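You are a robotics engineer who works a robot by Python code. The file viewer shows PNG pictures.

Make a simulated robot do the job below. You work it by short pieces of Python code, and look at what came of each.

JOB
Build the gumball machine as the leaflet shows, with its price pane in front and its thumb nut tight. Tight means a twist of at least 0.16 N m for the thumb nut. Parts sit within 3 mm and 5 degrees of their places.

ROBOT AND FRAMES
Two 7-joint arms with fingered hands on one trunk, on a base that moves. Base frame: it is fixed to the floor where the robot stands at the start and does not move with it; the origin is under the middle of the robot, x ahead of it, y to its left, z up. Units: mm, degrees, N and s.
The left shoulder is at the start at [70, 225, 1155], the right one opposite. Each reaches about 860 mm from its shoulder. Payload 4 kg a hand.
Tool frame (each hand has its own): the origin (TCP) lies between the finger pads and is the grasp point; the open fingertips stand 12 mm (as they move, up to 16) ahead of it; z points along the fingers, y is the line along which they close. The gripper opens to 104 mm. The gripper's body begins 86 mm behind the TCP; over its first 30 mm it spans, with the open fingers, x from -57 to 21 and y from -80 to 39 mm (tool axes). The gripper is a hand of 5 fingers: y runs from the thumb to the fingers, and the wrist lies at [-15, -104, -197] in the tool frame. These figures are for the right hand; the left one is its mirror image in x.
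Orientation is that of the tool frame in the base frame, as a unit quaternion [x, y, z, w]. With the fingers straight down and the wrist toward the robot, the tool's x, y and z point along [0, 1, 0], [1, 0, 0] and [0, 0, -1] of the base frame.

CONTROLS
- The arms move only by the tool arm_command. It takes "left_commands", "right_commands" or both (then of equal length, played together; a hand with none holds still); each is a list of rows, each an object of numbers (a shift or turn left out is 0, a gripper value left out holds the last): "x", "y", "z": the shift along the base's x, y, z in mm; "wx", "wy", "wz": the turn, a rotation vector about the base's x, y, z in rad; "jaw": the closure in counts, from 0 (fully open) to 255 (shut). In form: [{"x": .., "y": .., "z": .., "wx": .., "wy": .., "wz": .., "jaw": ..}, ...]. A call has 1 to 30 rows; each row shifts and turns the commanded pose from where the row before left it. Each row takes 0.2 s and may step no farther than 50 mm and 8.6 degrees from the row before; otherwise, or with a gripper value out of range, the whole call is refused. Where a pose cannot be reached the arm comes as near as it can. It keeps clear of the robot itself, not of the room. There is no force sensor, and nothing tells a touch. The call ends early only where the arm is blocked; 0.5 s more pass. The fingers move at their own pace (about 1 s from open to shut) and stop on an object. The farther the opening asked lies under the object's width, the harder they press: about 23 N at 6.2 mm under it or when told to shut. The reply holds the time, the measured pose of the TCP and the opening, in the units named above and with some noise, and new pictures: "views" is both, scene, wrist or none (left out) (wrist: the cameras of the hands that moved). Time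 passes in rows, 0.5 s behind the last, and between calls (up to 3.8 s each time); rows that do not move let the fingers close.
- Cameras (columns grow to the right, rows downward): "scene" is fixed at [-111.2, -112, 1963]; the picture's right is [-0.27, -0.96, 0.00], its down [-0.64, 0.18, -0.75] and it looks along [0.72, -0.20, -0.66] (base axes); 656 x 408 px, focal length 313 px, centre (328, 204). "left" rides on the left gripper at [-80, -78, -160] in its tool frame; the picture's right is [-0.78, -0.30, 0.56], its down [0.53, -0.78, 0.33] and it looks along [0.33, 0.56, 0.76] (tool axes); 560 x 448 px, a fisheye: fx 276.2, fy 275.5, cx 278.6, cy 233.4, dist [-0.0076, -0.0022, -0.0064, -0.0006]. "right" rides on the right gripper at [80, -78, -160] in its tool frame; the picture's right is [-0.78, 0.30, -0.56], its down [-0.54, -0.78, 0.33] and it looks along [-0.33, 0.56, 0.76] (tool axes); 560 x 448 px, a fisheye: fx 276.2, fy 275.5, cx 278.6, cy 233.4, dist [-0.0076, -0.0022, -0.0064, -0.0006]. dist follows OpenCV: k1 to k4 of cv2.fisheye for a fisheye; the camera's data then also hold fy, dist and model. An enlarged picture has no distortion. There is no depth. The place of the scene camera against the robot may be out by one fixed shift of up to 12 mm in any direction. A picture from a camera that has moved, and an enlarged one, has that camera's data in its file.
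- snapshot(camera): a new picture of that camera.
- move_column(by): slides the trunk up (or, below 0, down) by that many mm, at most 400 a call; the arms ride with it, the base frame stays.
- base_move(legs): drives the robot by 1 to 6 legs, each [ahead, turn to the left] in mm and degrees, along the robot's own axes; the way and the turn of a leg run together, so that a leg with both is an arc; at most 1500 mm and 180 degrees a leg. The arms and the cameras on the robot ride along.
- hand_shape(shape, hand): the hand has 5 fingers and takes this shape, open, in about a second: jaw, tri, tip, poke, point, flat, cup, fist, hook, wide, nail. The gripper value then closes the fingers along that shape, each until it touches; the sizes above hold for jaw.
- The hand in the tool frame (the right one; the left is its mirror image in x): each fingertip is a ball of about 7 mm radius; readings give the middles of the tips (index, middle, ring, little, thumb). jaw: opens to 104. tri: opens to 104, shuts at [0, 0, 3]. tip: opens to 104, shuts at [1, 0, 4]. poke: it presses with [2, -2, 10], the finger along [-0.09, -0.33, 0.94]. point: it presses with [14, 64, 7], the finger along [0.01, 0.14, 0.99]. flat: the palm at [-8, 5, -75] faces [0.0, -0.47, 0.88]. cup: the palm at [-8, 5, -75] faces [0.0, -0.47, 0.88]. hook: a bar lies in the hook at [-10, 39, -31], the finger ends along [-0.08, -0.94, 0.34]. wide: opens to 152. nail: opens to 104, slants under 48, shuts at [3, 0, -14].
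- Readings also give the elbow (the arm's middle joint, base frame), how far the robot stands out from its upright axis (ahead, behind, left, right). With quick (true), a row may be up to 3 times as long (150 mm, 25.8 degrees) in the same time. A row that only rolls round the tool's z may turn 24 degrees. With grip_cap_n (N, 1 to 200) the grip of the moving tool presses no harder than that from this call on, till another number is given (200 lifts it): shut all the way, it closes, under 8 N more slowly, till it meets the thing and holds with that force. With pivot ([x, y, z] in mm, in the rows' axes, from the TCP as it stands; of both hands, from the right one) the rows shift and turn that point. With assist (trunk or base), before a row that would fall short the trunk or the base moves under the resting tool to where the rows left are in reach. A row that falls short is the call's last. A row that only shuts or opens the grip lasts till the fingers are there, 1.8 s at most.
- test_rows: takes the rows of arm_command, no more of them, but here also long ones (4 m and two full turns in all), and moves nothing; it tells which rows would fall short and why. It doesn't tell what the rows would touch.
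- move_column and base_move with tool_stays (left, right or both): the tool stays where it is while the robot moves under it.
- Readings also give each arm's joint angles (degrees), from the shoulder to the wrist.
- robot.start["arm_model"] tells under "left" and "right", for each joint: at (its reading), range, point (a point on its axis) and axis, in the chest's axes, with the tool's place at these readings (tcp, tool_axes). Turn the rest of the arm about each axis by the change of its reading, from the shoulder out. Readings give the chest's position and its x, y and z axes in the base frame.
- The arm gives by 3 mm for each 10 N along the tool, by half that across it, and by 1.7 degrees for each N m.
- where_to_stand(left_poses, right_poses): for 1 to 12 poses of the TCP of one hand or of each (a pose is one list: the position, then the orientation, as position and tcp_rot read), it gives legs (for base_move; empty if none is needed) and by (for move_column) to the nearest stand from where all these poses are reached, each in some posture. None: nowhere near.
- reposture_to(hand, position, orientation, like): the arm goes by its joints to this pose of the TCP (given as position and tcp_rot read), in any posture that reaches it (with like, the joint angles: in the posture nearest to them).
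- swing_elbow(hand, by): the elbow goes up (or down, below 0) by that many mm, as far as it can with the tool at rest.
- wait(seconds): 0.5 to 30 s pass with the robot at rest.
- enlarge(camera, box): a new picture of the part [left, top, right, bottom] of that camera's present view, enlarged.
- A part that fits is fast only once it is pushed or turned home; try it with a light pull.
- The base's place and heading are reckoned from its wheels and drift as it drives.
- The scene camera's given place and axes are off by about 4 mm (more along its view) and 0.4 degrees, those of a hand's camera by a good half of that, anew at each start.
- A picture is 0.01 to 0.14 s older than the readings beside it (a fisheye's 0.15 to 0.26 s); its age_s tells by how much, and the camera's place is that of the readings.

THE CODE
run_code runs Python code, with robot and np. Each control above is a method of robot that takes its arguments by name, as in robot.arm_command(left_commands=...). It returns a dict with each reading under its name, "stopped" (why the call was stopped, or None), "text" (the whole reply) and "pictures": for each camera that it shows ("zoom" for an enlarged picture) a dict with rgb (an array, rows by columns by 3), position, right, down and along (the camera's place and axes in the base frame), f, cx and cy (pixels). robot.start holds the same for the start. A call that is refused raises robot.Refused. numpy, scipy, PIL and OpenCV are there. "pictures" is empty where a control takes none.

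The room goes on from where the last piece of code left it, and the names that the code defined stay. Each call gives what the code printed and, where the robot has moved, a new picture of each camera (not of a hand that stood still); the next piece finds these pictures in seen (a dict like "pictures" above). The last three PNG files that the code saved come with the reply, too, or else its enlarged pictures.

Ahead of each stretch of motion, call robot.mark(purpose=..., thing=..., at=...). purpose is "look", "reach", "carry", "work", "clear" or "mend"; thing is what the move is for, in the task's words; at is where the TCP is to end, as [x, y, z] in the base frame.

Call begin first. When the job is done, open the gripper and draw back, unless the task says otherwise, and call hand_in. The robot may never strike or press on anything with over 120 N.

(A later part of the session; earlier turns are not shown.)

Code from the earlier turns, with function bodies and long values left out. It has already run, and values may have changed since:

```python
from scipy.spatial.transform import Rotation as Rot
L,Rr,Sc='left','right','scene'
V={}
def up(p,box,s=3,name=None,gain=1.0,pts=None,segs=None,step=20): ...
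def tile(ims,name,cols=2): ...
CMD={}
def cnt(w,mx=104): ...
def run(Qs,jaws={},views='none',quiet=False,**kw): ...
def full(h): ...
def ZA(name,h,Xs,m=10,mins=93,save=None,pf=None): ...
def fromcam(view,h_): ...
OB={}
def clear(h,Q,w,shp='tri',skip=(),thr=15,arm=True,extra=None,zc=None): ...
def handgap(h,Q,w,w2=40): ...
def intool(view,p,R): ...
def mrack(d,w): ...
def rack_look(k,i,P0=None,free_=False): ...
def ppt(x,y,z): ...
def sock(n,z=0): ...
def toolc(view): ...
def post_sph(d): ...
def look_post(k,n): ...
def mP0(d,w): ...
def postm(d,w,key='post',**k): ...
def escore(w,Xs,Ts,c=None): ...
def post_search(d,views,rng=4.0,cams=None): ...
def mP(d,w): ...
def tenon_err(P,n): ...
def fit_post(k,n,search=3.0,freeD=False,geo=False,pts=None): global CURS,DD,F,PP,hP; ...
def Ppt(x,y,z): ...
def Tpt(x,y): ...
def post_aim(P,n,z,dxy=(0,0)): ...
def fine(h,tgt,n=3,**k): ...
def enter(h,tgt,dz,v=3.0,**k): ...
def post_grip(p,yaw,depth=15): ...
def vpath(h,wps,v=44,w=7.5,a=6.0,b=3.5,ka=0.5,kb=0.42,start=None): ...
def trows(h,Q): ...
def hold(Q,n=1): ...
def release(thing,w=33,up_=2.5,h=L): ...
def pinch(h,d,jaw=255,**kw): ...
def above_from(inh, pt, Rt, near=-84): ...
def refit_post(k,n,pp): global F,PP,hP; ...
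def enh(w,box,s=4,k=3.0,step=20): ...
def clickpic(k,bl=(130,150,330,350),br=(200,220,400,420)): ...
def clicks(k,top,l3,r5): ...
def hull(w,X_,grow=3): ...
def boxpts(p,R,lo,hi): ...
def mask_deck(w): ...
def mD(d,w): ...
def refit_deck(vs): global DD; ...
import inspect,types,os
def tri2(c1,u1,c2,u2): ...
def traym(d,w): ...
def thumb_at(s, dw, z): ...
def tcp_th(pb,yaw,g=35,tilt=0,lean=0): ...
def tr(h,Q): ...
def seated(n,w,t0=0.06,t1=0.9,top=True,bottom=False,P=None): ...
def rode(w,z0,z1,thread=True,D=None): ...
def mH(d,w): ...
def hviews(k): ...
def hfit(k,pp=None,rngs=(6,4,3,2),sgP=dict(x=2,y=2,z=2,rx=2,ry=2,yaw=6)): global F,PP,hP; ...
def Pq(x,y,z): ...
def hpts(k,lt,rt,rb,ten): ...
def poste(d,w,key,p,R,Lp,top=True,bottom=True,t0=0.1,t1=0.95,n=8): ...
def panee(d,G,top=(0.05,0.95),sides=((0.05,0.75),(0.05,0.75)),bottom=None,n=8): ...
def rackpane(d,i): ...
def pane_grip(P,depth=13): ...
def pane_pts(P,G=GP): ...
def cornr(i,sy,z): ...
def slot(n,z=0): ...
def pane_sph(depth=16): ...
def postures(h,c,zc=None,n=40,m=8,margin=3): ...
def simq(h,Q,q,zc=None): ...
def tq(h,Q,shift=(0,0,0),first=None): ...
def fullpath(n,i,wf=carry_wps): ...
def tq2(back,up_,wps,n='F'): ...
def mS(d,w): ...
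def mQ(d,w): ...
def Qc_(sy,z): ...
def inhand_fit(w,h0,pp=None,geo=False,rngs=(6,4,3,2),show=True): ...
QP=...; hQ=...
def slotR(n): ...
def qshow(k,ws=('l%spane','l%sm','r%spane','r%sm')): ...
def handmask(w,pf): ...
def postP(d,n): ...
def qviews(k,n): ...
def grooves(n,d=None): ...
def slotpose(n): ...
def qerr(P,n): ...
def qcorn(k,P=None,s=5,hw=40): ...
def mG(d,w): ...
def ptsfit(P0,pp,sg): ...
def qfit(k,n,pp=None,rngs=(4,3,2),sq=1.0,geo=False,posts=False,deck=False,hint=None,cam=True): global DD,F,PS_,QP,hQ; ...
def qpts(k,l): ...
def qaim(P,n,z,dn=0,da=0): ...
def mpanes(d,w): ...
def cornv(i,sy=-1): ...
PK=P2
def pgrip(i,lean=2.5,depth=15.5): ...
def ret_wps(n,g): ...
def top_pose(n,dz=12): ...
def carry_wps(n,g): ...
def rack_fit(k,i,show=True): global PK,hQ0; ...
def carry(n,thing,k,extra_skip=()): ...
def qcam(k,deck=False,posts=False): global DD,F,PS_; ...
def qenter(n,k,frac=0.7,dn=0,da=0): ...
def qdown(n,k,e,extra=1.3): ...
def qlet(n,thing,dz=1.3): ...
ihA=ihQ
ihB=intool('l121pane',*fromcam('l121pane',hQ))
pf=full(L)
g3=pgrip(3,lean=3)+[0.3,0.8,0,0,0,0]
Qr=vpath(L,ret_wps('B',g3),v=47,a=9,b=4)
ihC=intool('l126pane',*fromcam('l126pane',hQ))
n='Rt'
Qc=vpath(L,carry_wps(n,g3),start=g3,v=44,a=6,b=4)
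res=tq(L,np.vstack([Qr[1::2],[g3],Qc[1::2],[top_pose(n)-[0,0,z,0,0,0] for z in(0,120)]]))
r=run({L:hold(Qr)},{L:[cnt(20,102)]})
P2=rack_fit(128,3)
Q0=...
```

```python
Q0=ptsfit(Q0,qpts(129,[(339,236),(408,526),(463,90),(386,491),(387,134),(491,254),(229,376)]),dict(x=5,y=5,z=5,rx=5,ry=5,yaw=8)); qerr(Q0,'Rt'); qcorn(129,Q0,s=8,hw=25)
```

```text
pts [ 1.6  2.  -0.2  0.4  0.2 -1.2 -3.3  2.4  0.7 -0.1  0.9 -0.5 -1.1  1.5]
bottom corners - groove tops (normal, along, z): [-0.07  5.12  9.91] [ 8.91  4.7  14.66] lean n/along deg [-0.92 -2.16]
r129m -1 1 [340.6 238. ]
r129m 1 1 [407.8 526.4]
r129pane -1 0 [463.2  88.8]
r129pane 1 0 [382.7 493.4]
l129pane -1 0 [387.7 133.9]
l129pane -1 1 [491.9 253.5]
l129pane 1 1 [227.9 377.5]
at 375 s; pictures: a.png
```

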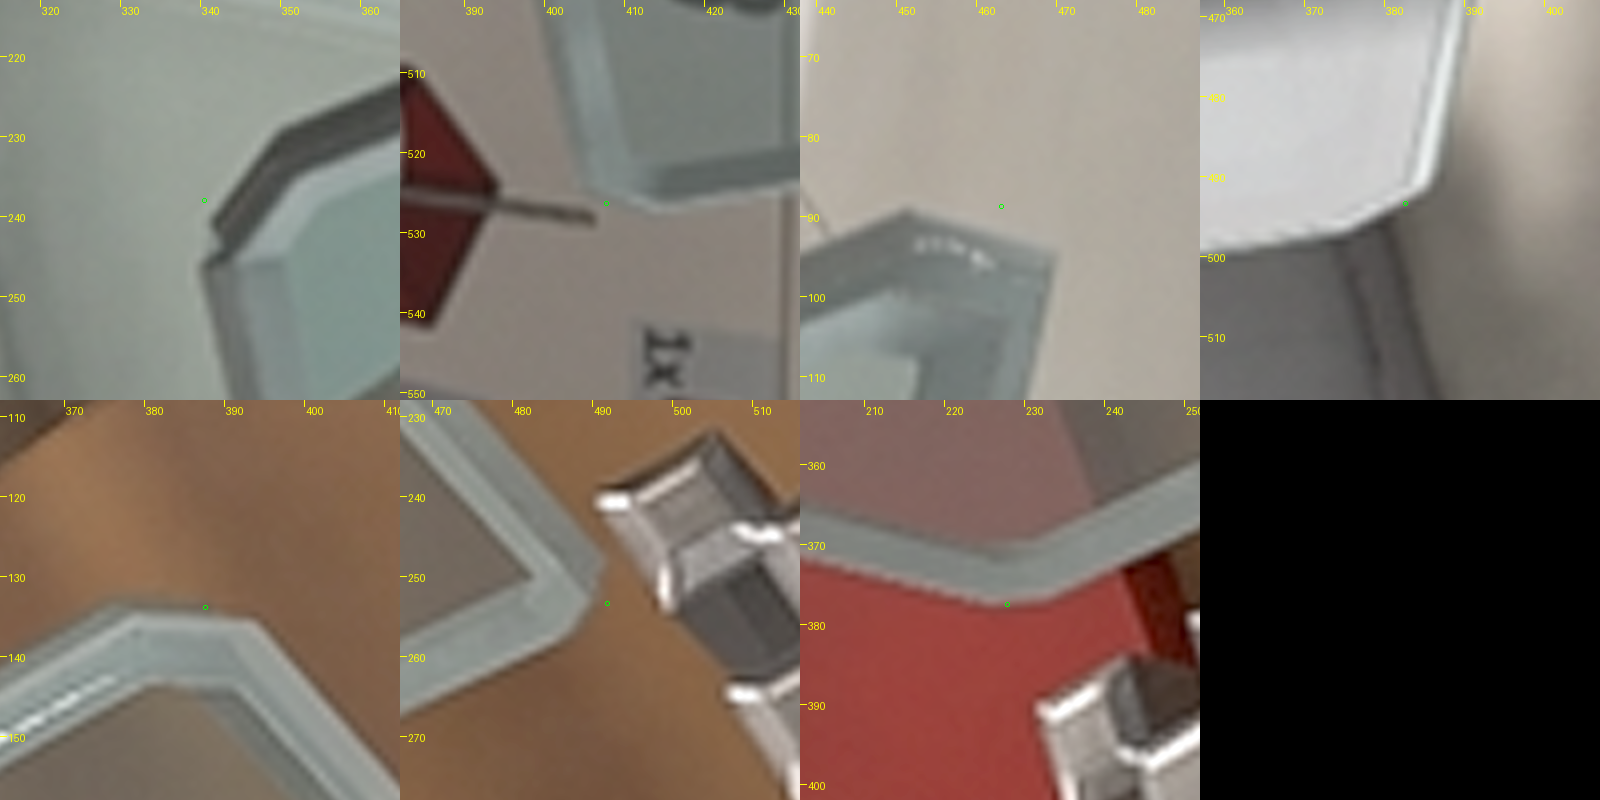

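```python
e=qfit(129,'Rt',qpts(129,[(340,237),(408,526.5),(464,90),(383,494),(387,134),(490,251.5),(228,376)]),cam=False,rngs=(3,2))
```

```text
pts [ 0.8  1.5 -0.4  0.7  0.1 -0.7 -0.7 -0.3 -0.3 -0.3  1.   0.2 -0.2  0.2]
Qx=691.62±0.28 Qy=-551.92±0.40 Qz=1149.71±0.27 Qrx=-1.14±0.16 Qry=-2.10±0.11 Qyaw=-89.12±0.15
  cams {'st163left': [-1.41, 0.89, 0.74, -0.04, 0.1, -0.04], 'st163right': [0.94, 1.47, 1.19, 0.02, -0.18, 0.02]} n [47, 183, 53, 181, 59] med 0.34 pts [ 1.   1.4 -0.4  0.6 -0.1 -0.6 -0.8 -0.4 -0.4  0.2  0.8  0.1 -0.2  0.1]
bottom corners - groove tops (normal, along, z): [ 0.65  5.   10.26] [ 9.52  4.6  14.71] lean n/along deg [-1.31 -1.99]
in tool [  1.4   0.7 -16.4] [ 5.2 -7.7 91.1]
at 375 s; pictures: a.png
```

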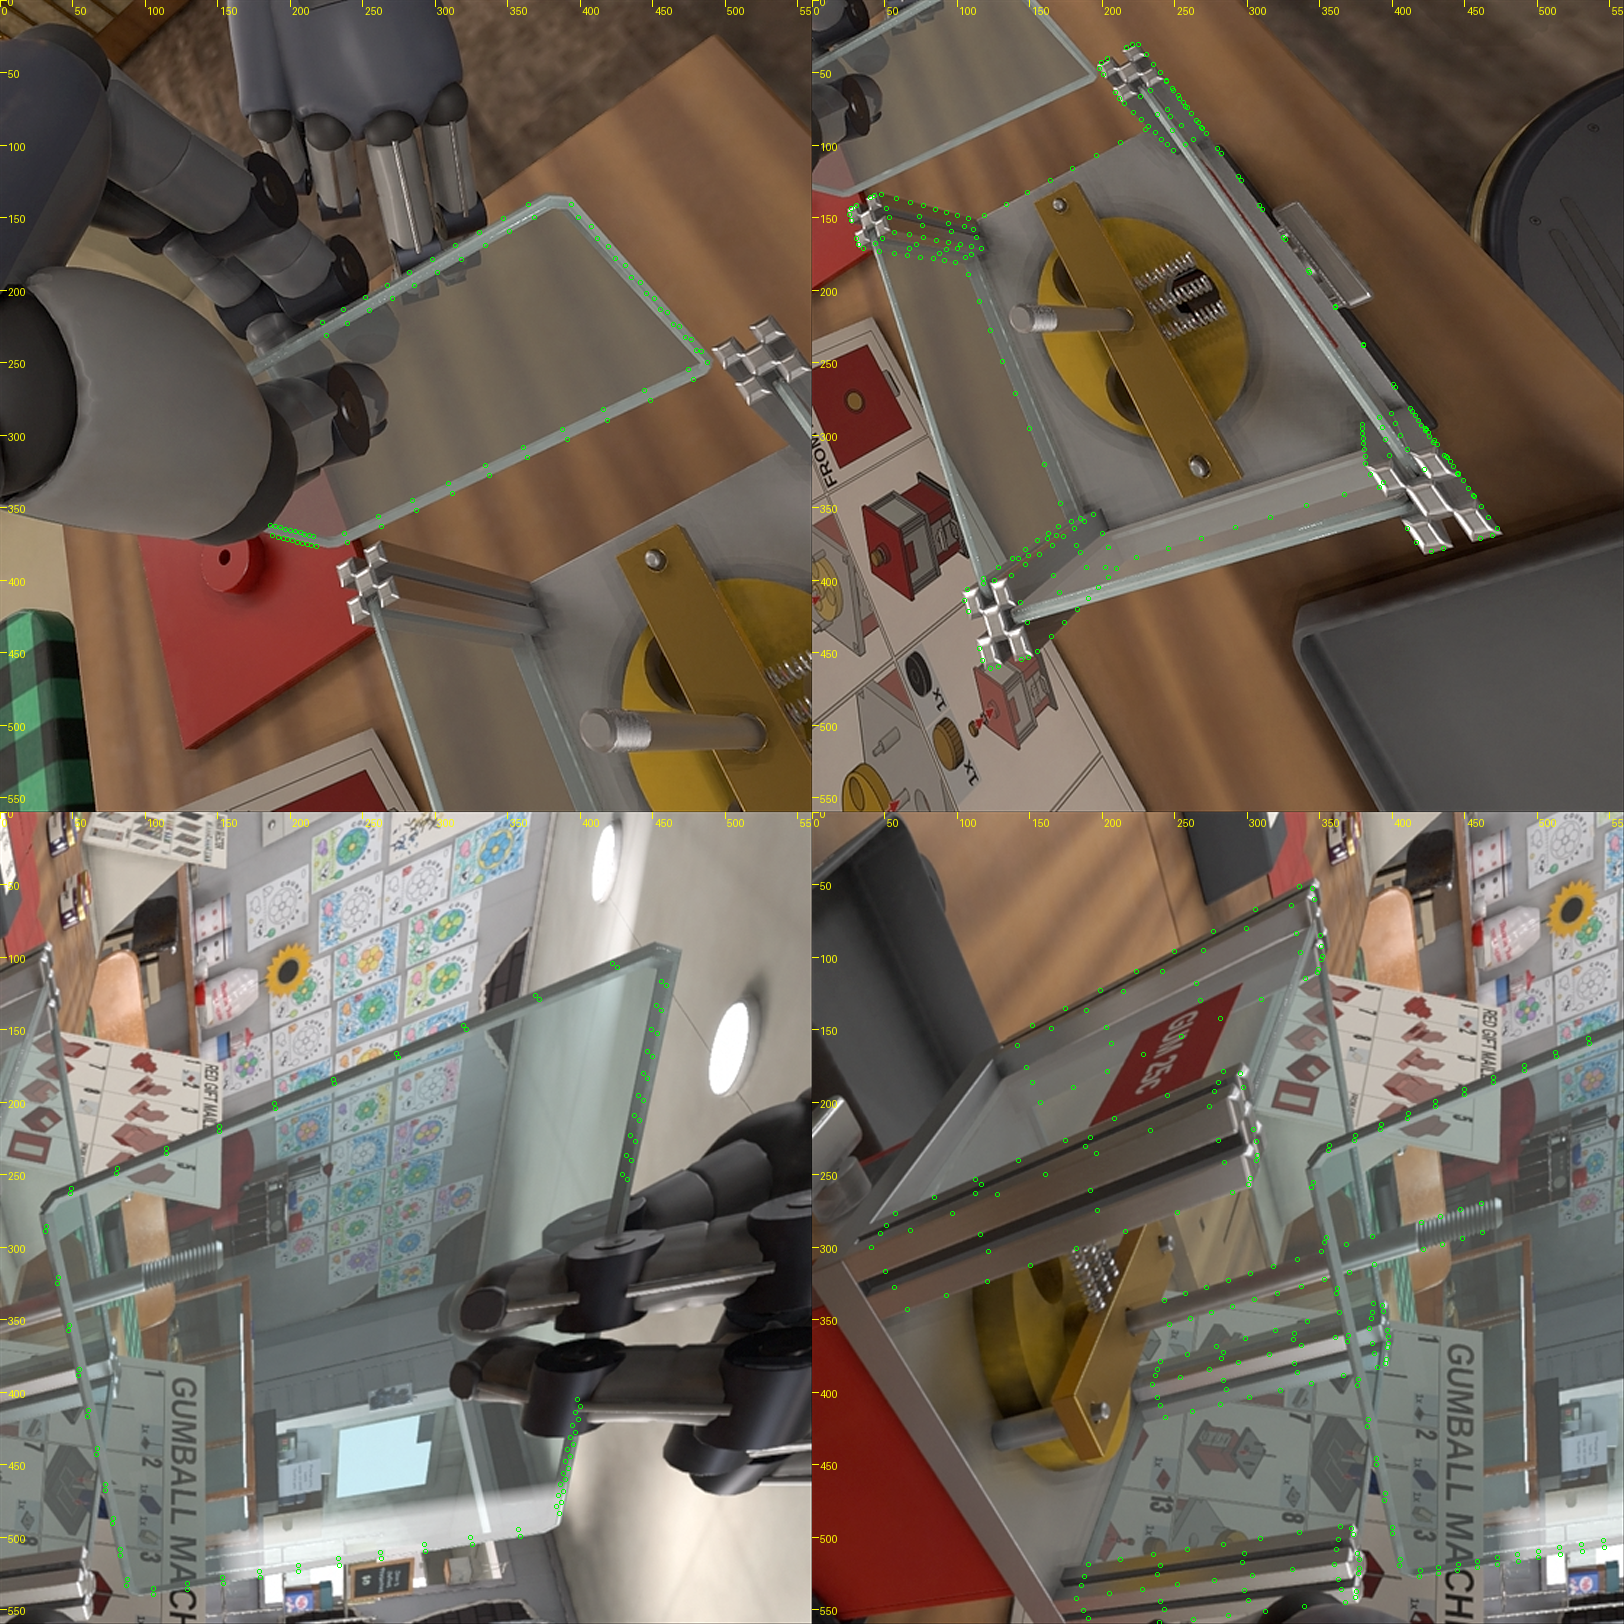

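```python
tgt=qaim(QP,'Rt',4.5); print(CMD[L],tgt)
fine(L,tgt,n=3)
qviews(130,'Rt'); e=qfit(130,'Rt',rngs=(5,4,3,2),sq=0.7)
```

```text
[ 689.77 -550.64 1133.77  -87.49   -0.21    5.49] [ 687.8  -548.   1125.98  -83.14    1.84    4.26]
left at [ 688.5 -550.9 1126.5  -83.4    2.2    4.7] err [ 0.7 -2.9  0.5 -0.2  0.4  0.4] w 0.0 q [ 97.  21. -96.  97.  93. -44.   8.] elb [ 672. -117. 1334.] zc 1300.1
Qx=690.77±0.30 Qy=-549.33±0.40 Qz=1141.84±0.27 Qrx=-0.08±0.18 Qry=-0.37±0.15 Qyaw=-85.08±0.18
  cams {'st164left': [-0.88, 1.02, 0.81, 0.03, 0.07, -0.28], 'st164right': [0.81, 1.29, 1.34, 0.06, -0.17, 0.06]} n [46, 181, 54, 193, 57] med 0.33 pts 
bottom corners - groove tops (normal, along, z): [0.05 1.12 4.14] [0.29 1.11 4.91] lean n/along deg [-0.11 -0.36]
in tool [  0.7   0.8 -16.1] [ 5.3 -7.6 91.4]
at 376 s; pictures: scene, left, a.png
```

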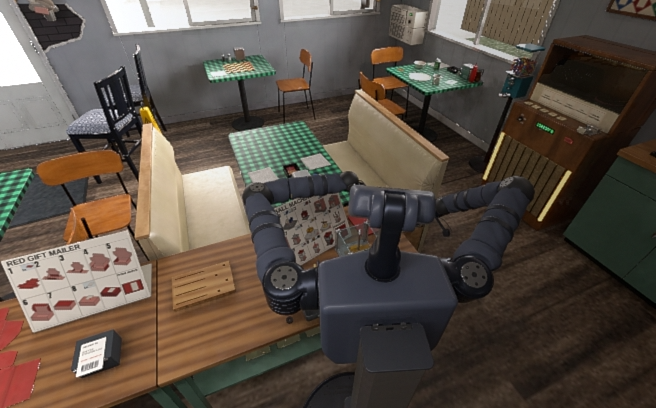

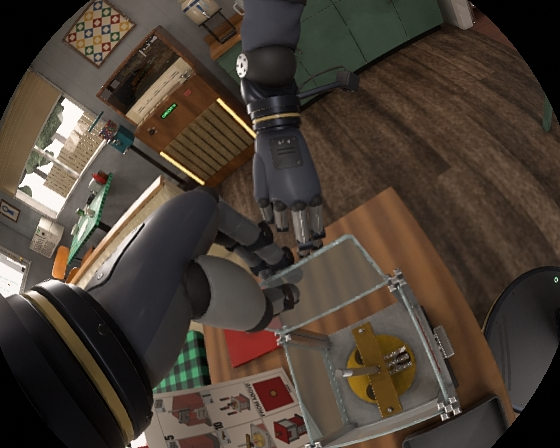

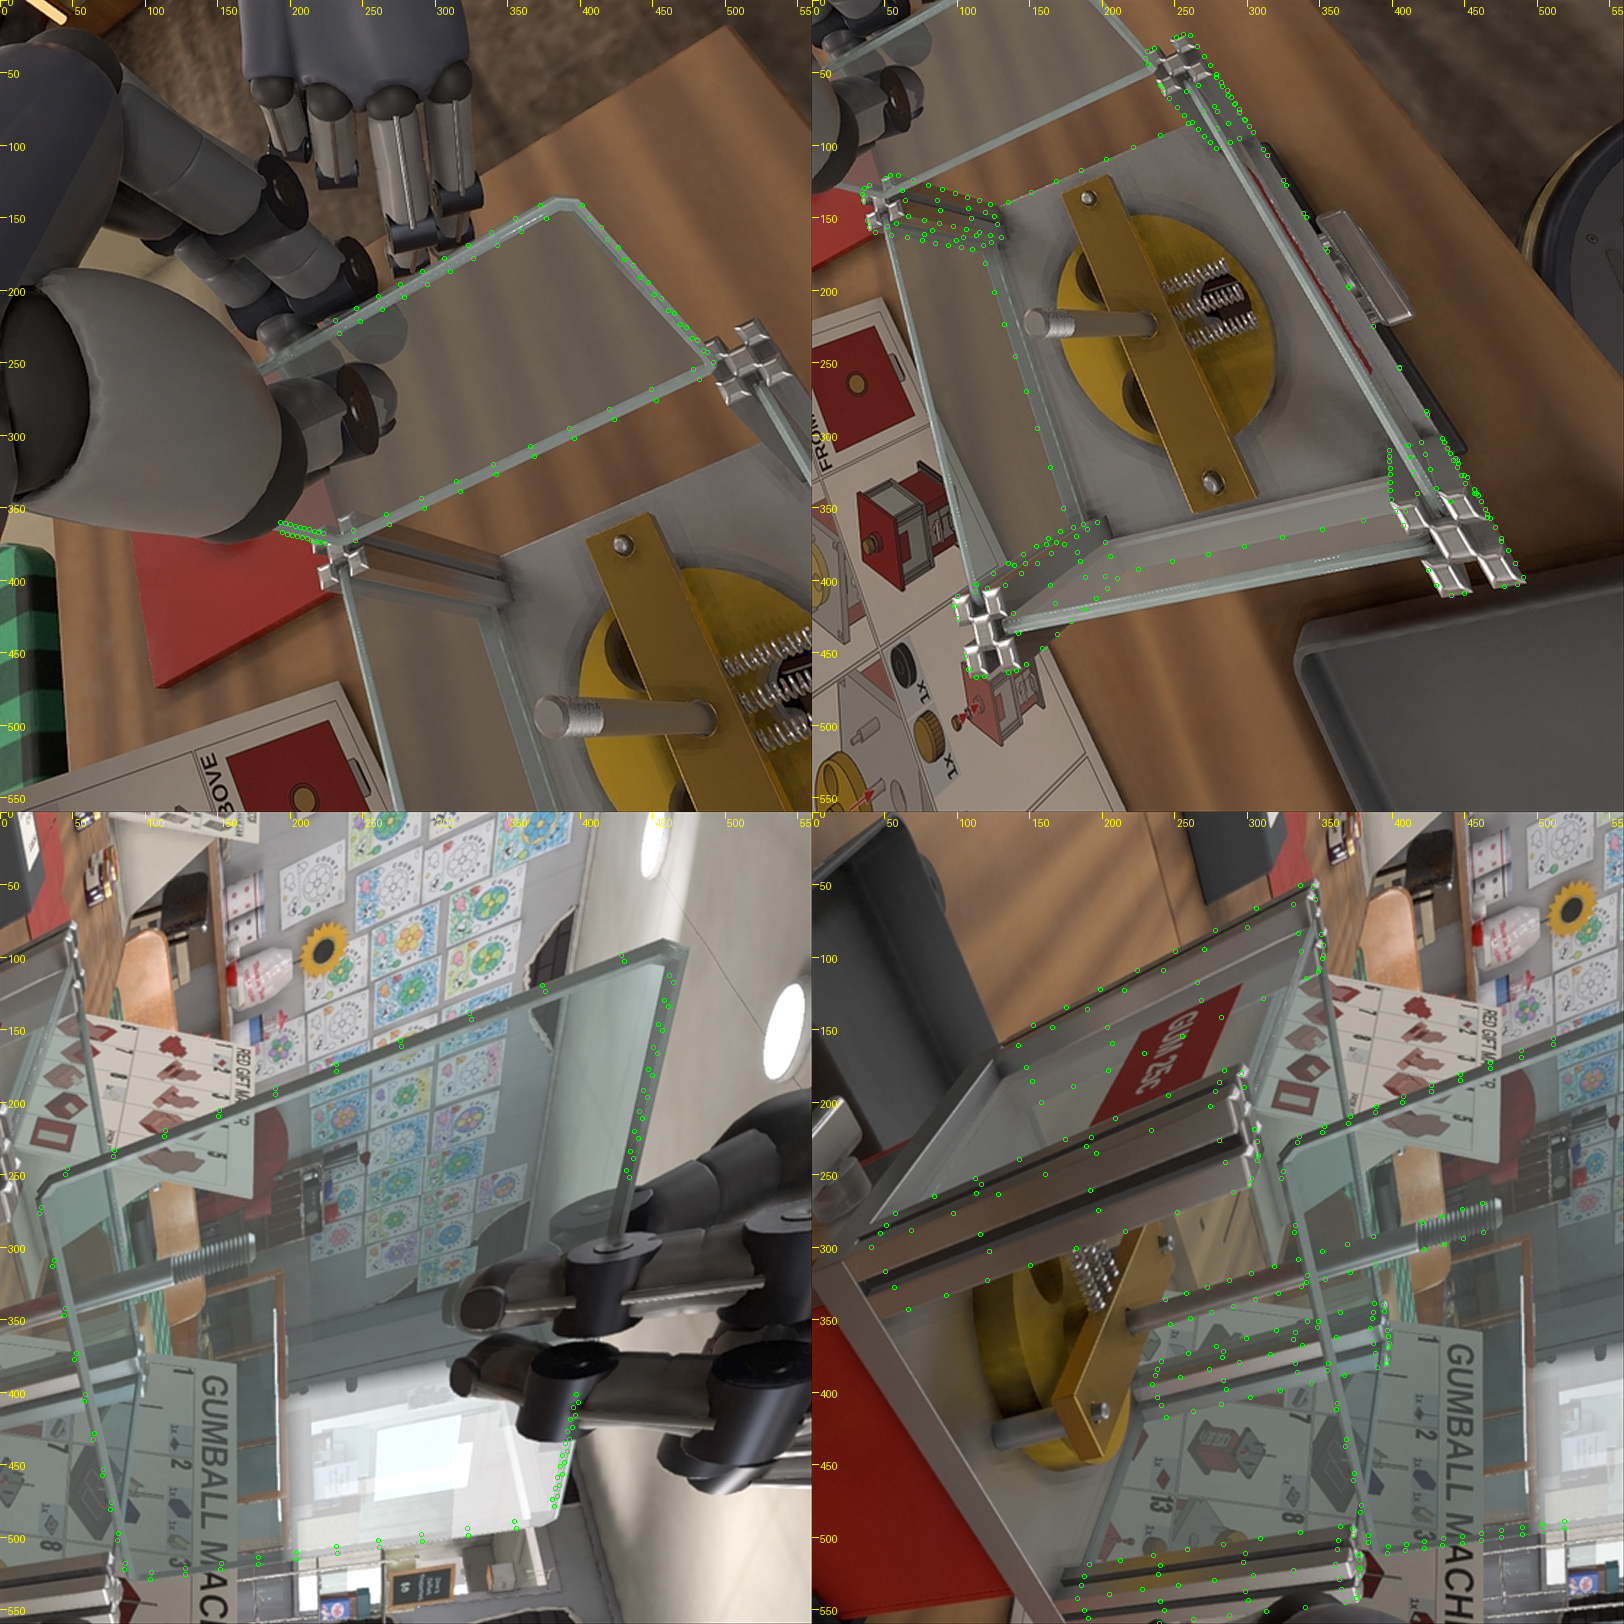

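```python
e=qenter('Rt',131,frac=0.7)
```

```text
[ 687.43 -548.05 1124.48  -83.05    2.1     4.17]
left at [ 687.4 -549.3 1105.2  -83.4    2.1    4.6] err [-0.  -1.3  0.7 -0.3  0.   0.4] w 0.0 q [ 96.  20. -98.  97.  91. -42.   8.] elb [ 674. -121. 1330.] zc 1297.6
Qx=690.55±0.28 Qy=-549.36±0.39 Qz=1120.56±0.27 Qrx=0.24±0.19 Qry=0.04±0.16 Qyaw=-84.84±0.21
  cams {'st165left': [-1.99, -0.16, 0.26, -0.05, 0.01, -0.06], 'st165right': [1.02, 1.25, 1.83, 0.04, -0.14, 0.06]} n [43, 181, 55, 182, 61] med 0.34 pts 
bottom corners - groove tops (normal, along, z): [ -0.35   0.19 -16.74] [ -0.63   0.19 -16.77] lean n/along deg [0.24 0.01]
in tool [  0.8   1.  -15.9] [ 4.9 -8.2 91.5]
at 377 s; pictures: scene, left, a.png
```

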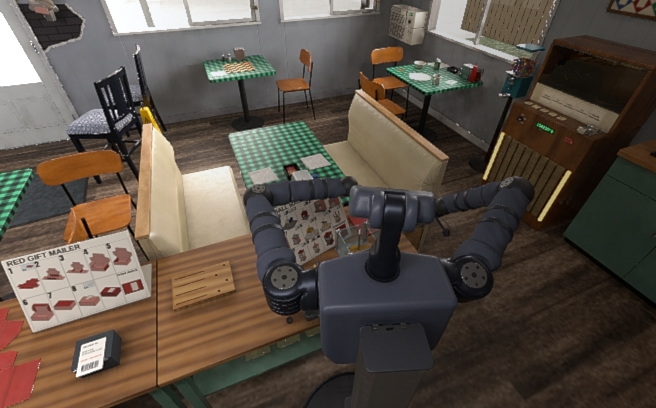

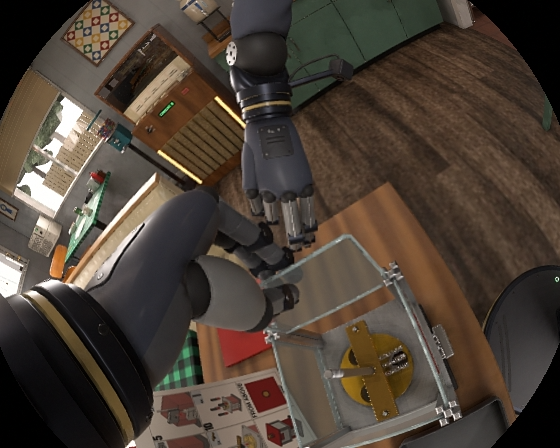

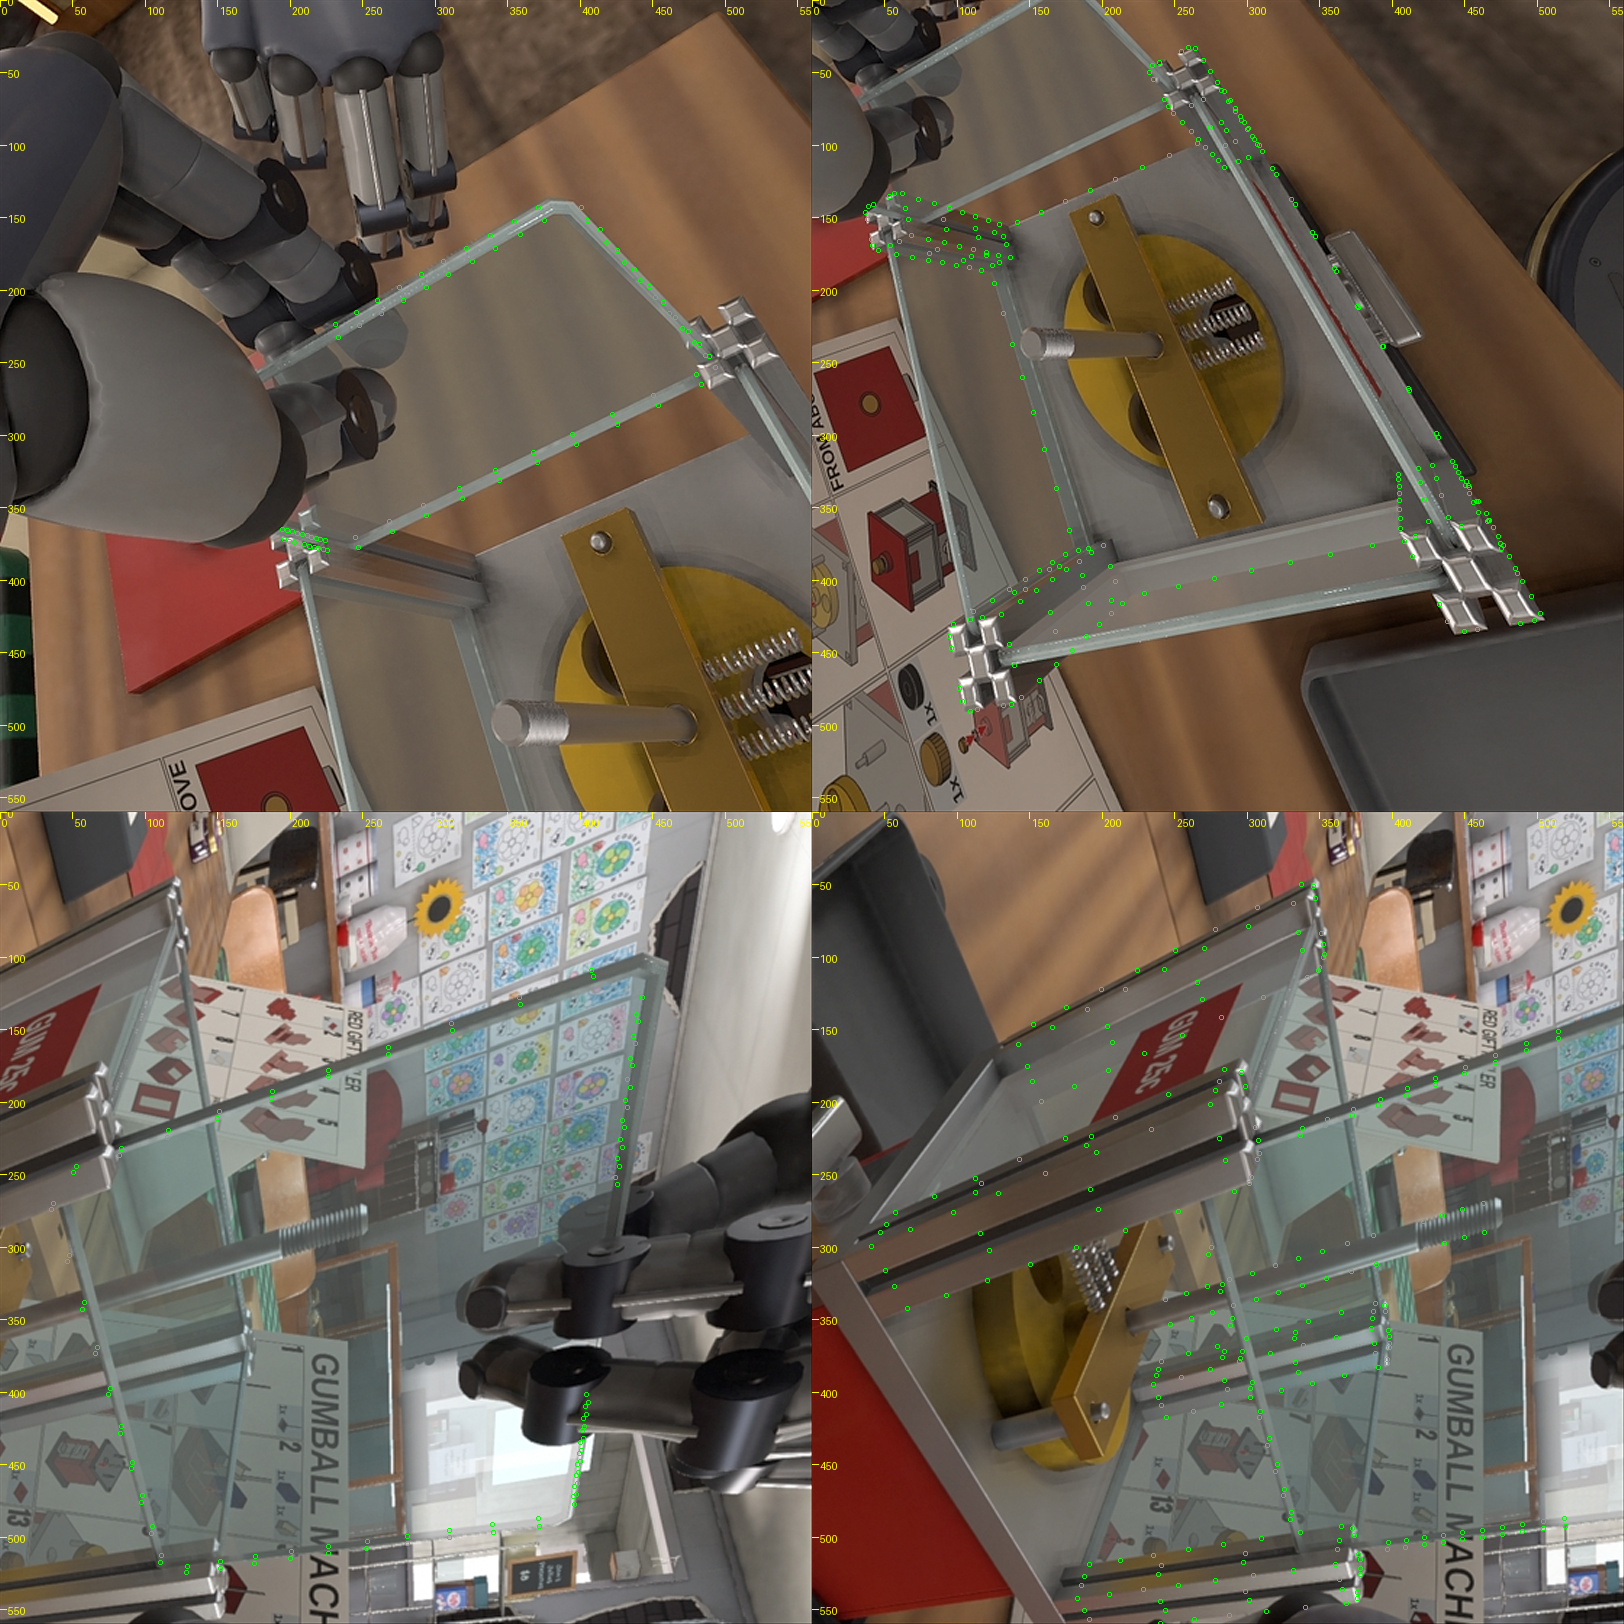

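```python
e=qdown('Rt',132,e)
```

```text
clear: thumb/rod 15@8
left at [ 686.5 -549.9 1011.7  -83.5    2.1    4.8] err [-0.9 -1.9  0.6 -0.4  0.   0.6] w 0.0 q [  87.   19. -103.   95.   82.  -34.    9.] elb [ 675. -128. 1277.] zc 1299.1
Qx=689.95±0.75 Qy=-549.38±0.39 Qz=1028.95±0.23 Qrx=0.13±0.19 Qry=-0.15±0.20 Qyaw=-85.06±0.29
  cams {'st166left': [-1.5, 1.17, 0.99, -0.03, 0.09, -0.09], 'st166right': [1.42, 1.15, 1.23, 0.08, -0.09, 0.1]} n [22, 149, 40, 181, 59] med 0.29 pts 
bottom corners - groove tops (normal, along, z): [  -0.39   -0.08 -108.53] [  -0.2    -0.08 -108.19] lean n/along deg [ 0.12 -0.16]
in tool [  0.8   1.  -16. ] [ 5.1 -8.2 91.4]
at 380 s; pictures: scene, left, a.png
```

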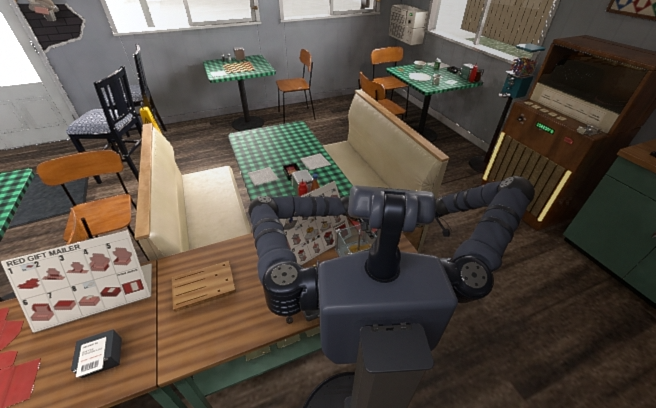

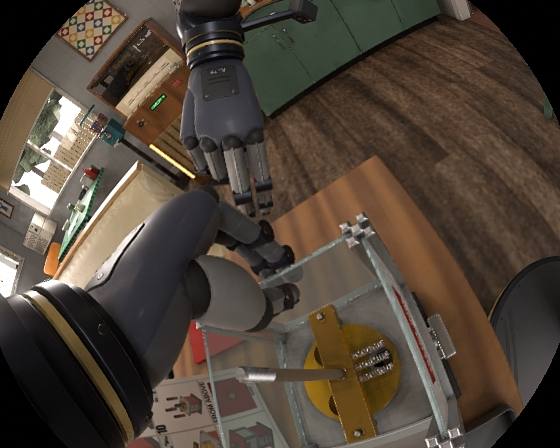

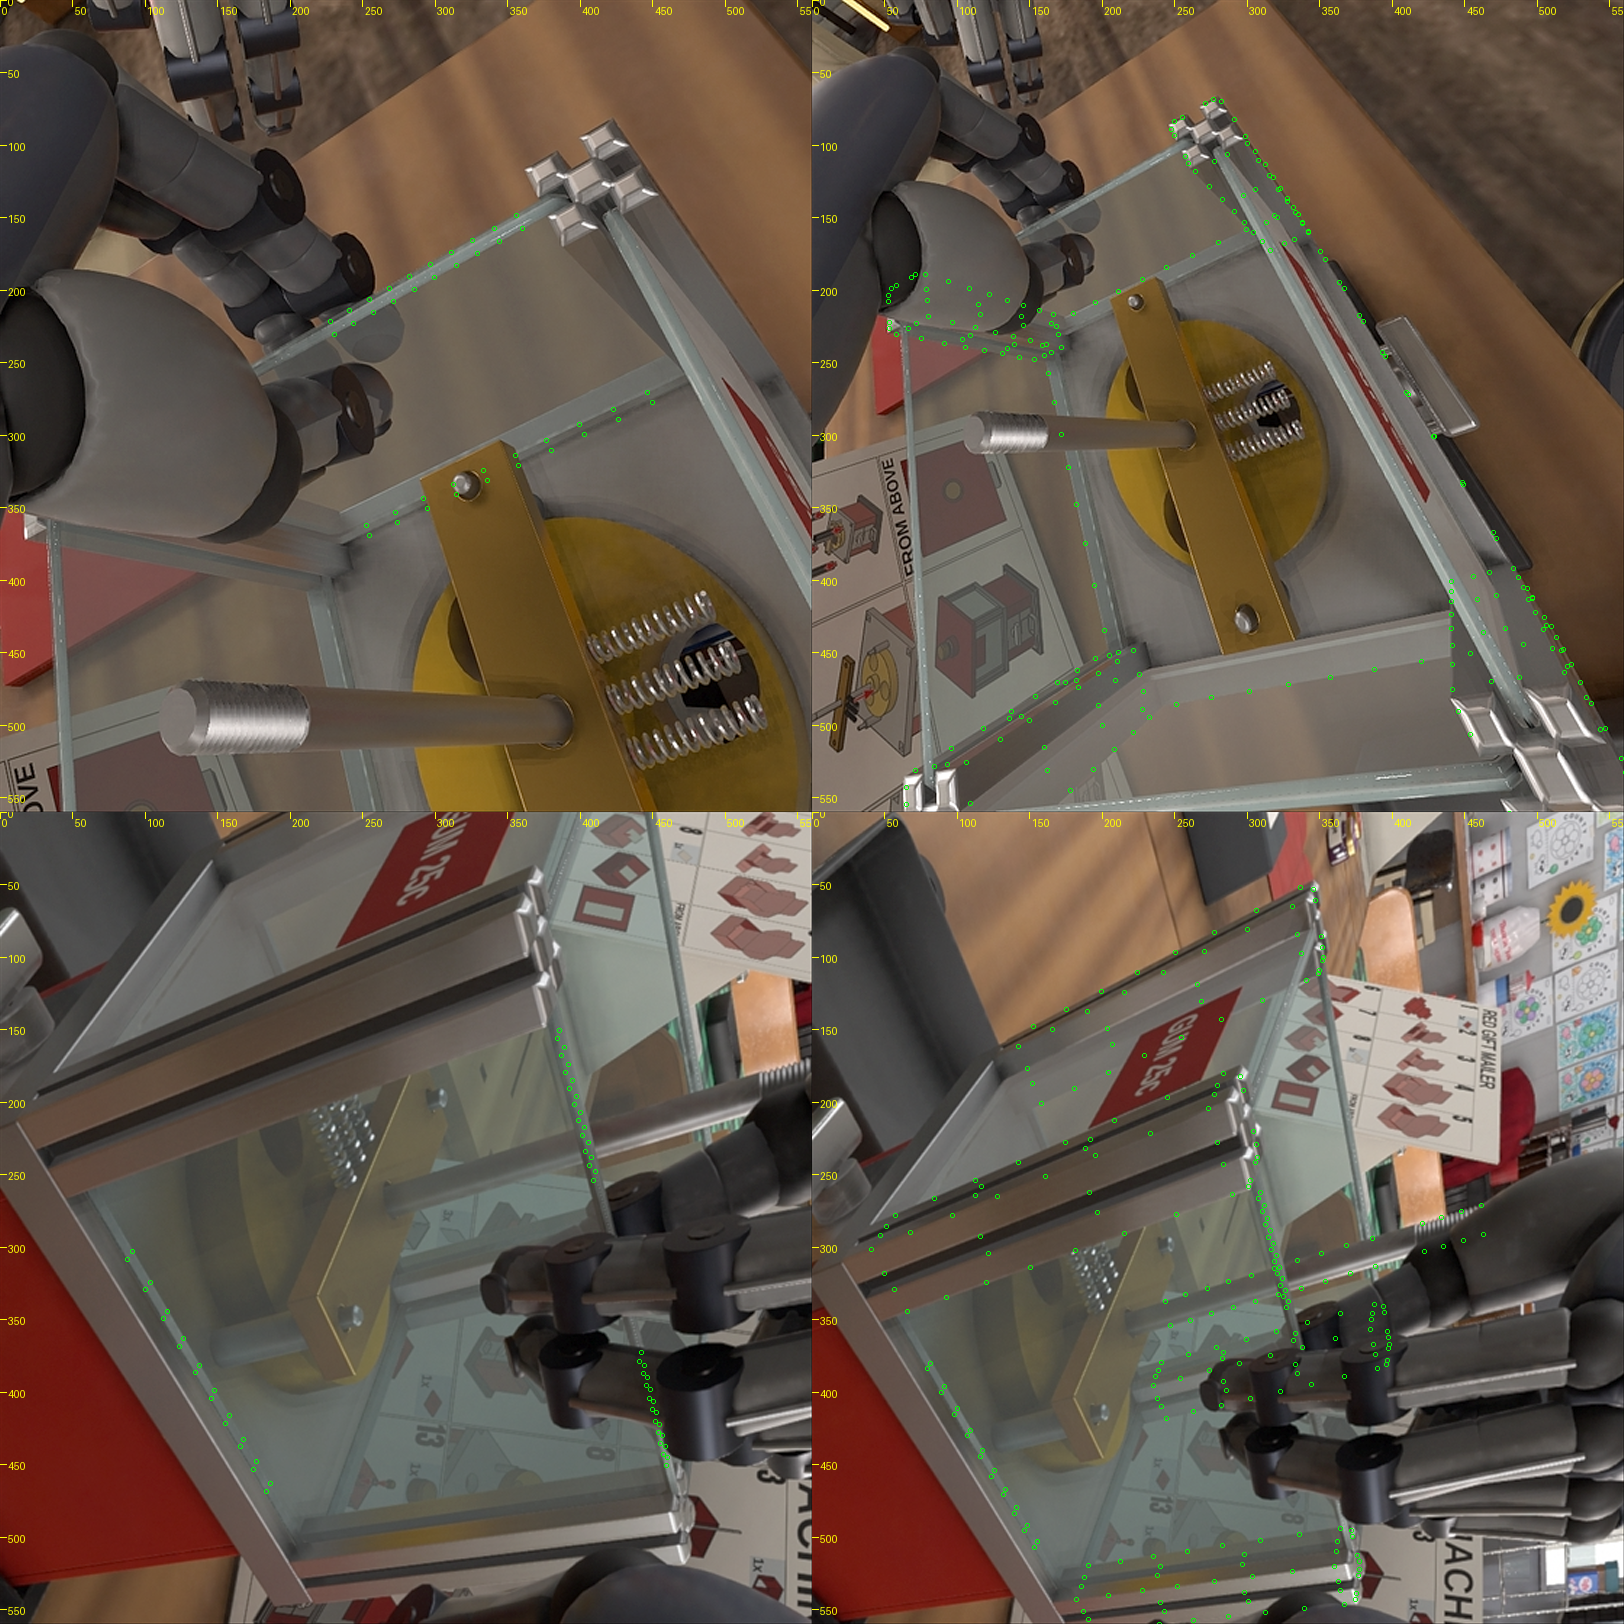

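```python
qlet('Rt','fourth pane')
print([k for k in V if any(s in k for s in('leaf','lid','nut','wash'))]); print(sorted(f for f in os.listdir('.') if not f.endswith('zoom.png'))[:80])
tile([up(V[w],(0,0,560,560),1.0,gain=1.3,step=50) for w in('l117lid','l124lid','l127lid','l47lid','r47lid','l117nut','l124nut','l47nut','r47nut')],'a.png',cols=3)
```

```text
left at [ 687.  -551.1 1009.3  -83.5    2.2    4.8] err [-0.4 -3.1 -0.5 -0.4  0.1  0.6] w 21.6 q [  86.   19. -104.   94.   81.  -34.    9.] elb [ 675. -131. 1275.] zc 1299.0

['r1lid', 'r24nut', 'l47nut', 'r47nut', 'l47lid', 'r47lid', 'l49wash', 'l57nut', 'l58nut', 'l117lid', 'l117nut', 'l117wash', 'l124lid', 'l124nut', 'l127lid', 'l127nut']
['.link', '.mark', '.new', '.shown', 'a.png', 'b.png', 'c.png', 'now.json', 'o1.png', 'pics', 'printed.txt', 'row0.png', 'row1.png', 'row2.png', 'x.png', 'z1.png', 'z2.png', 'z3.png']
at 382 s; pictures: scene, left, a.png
```

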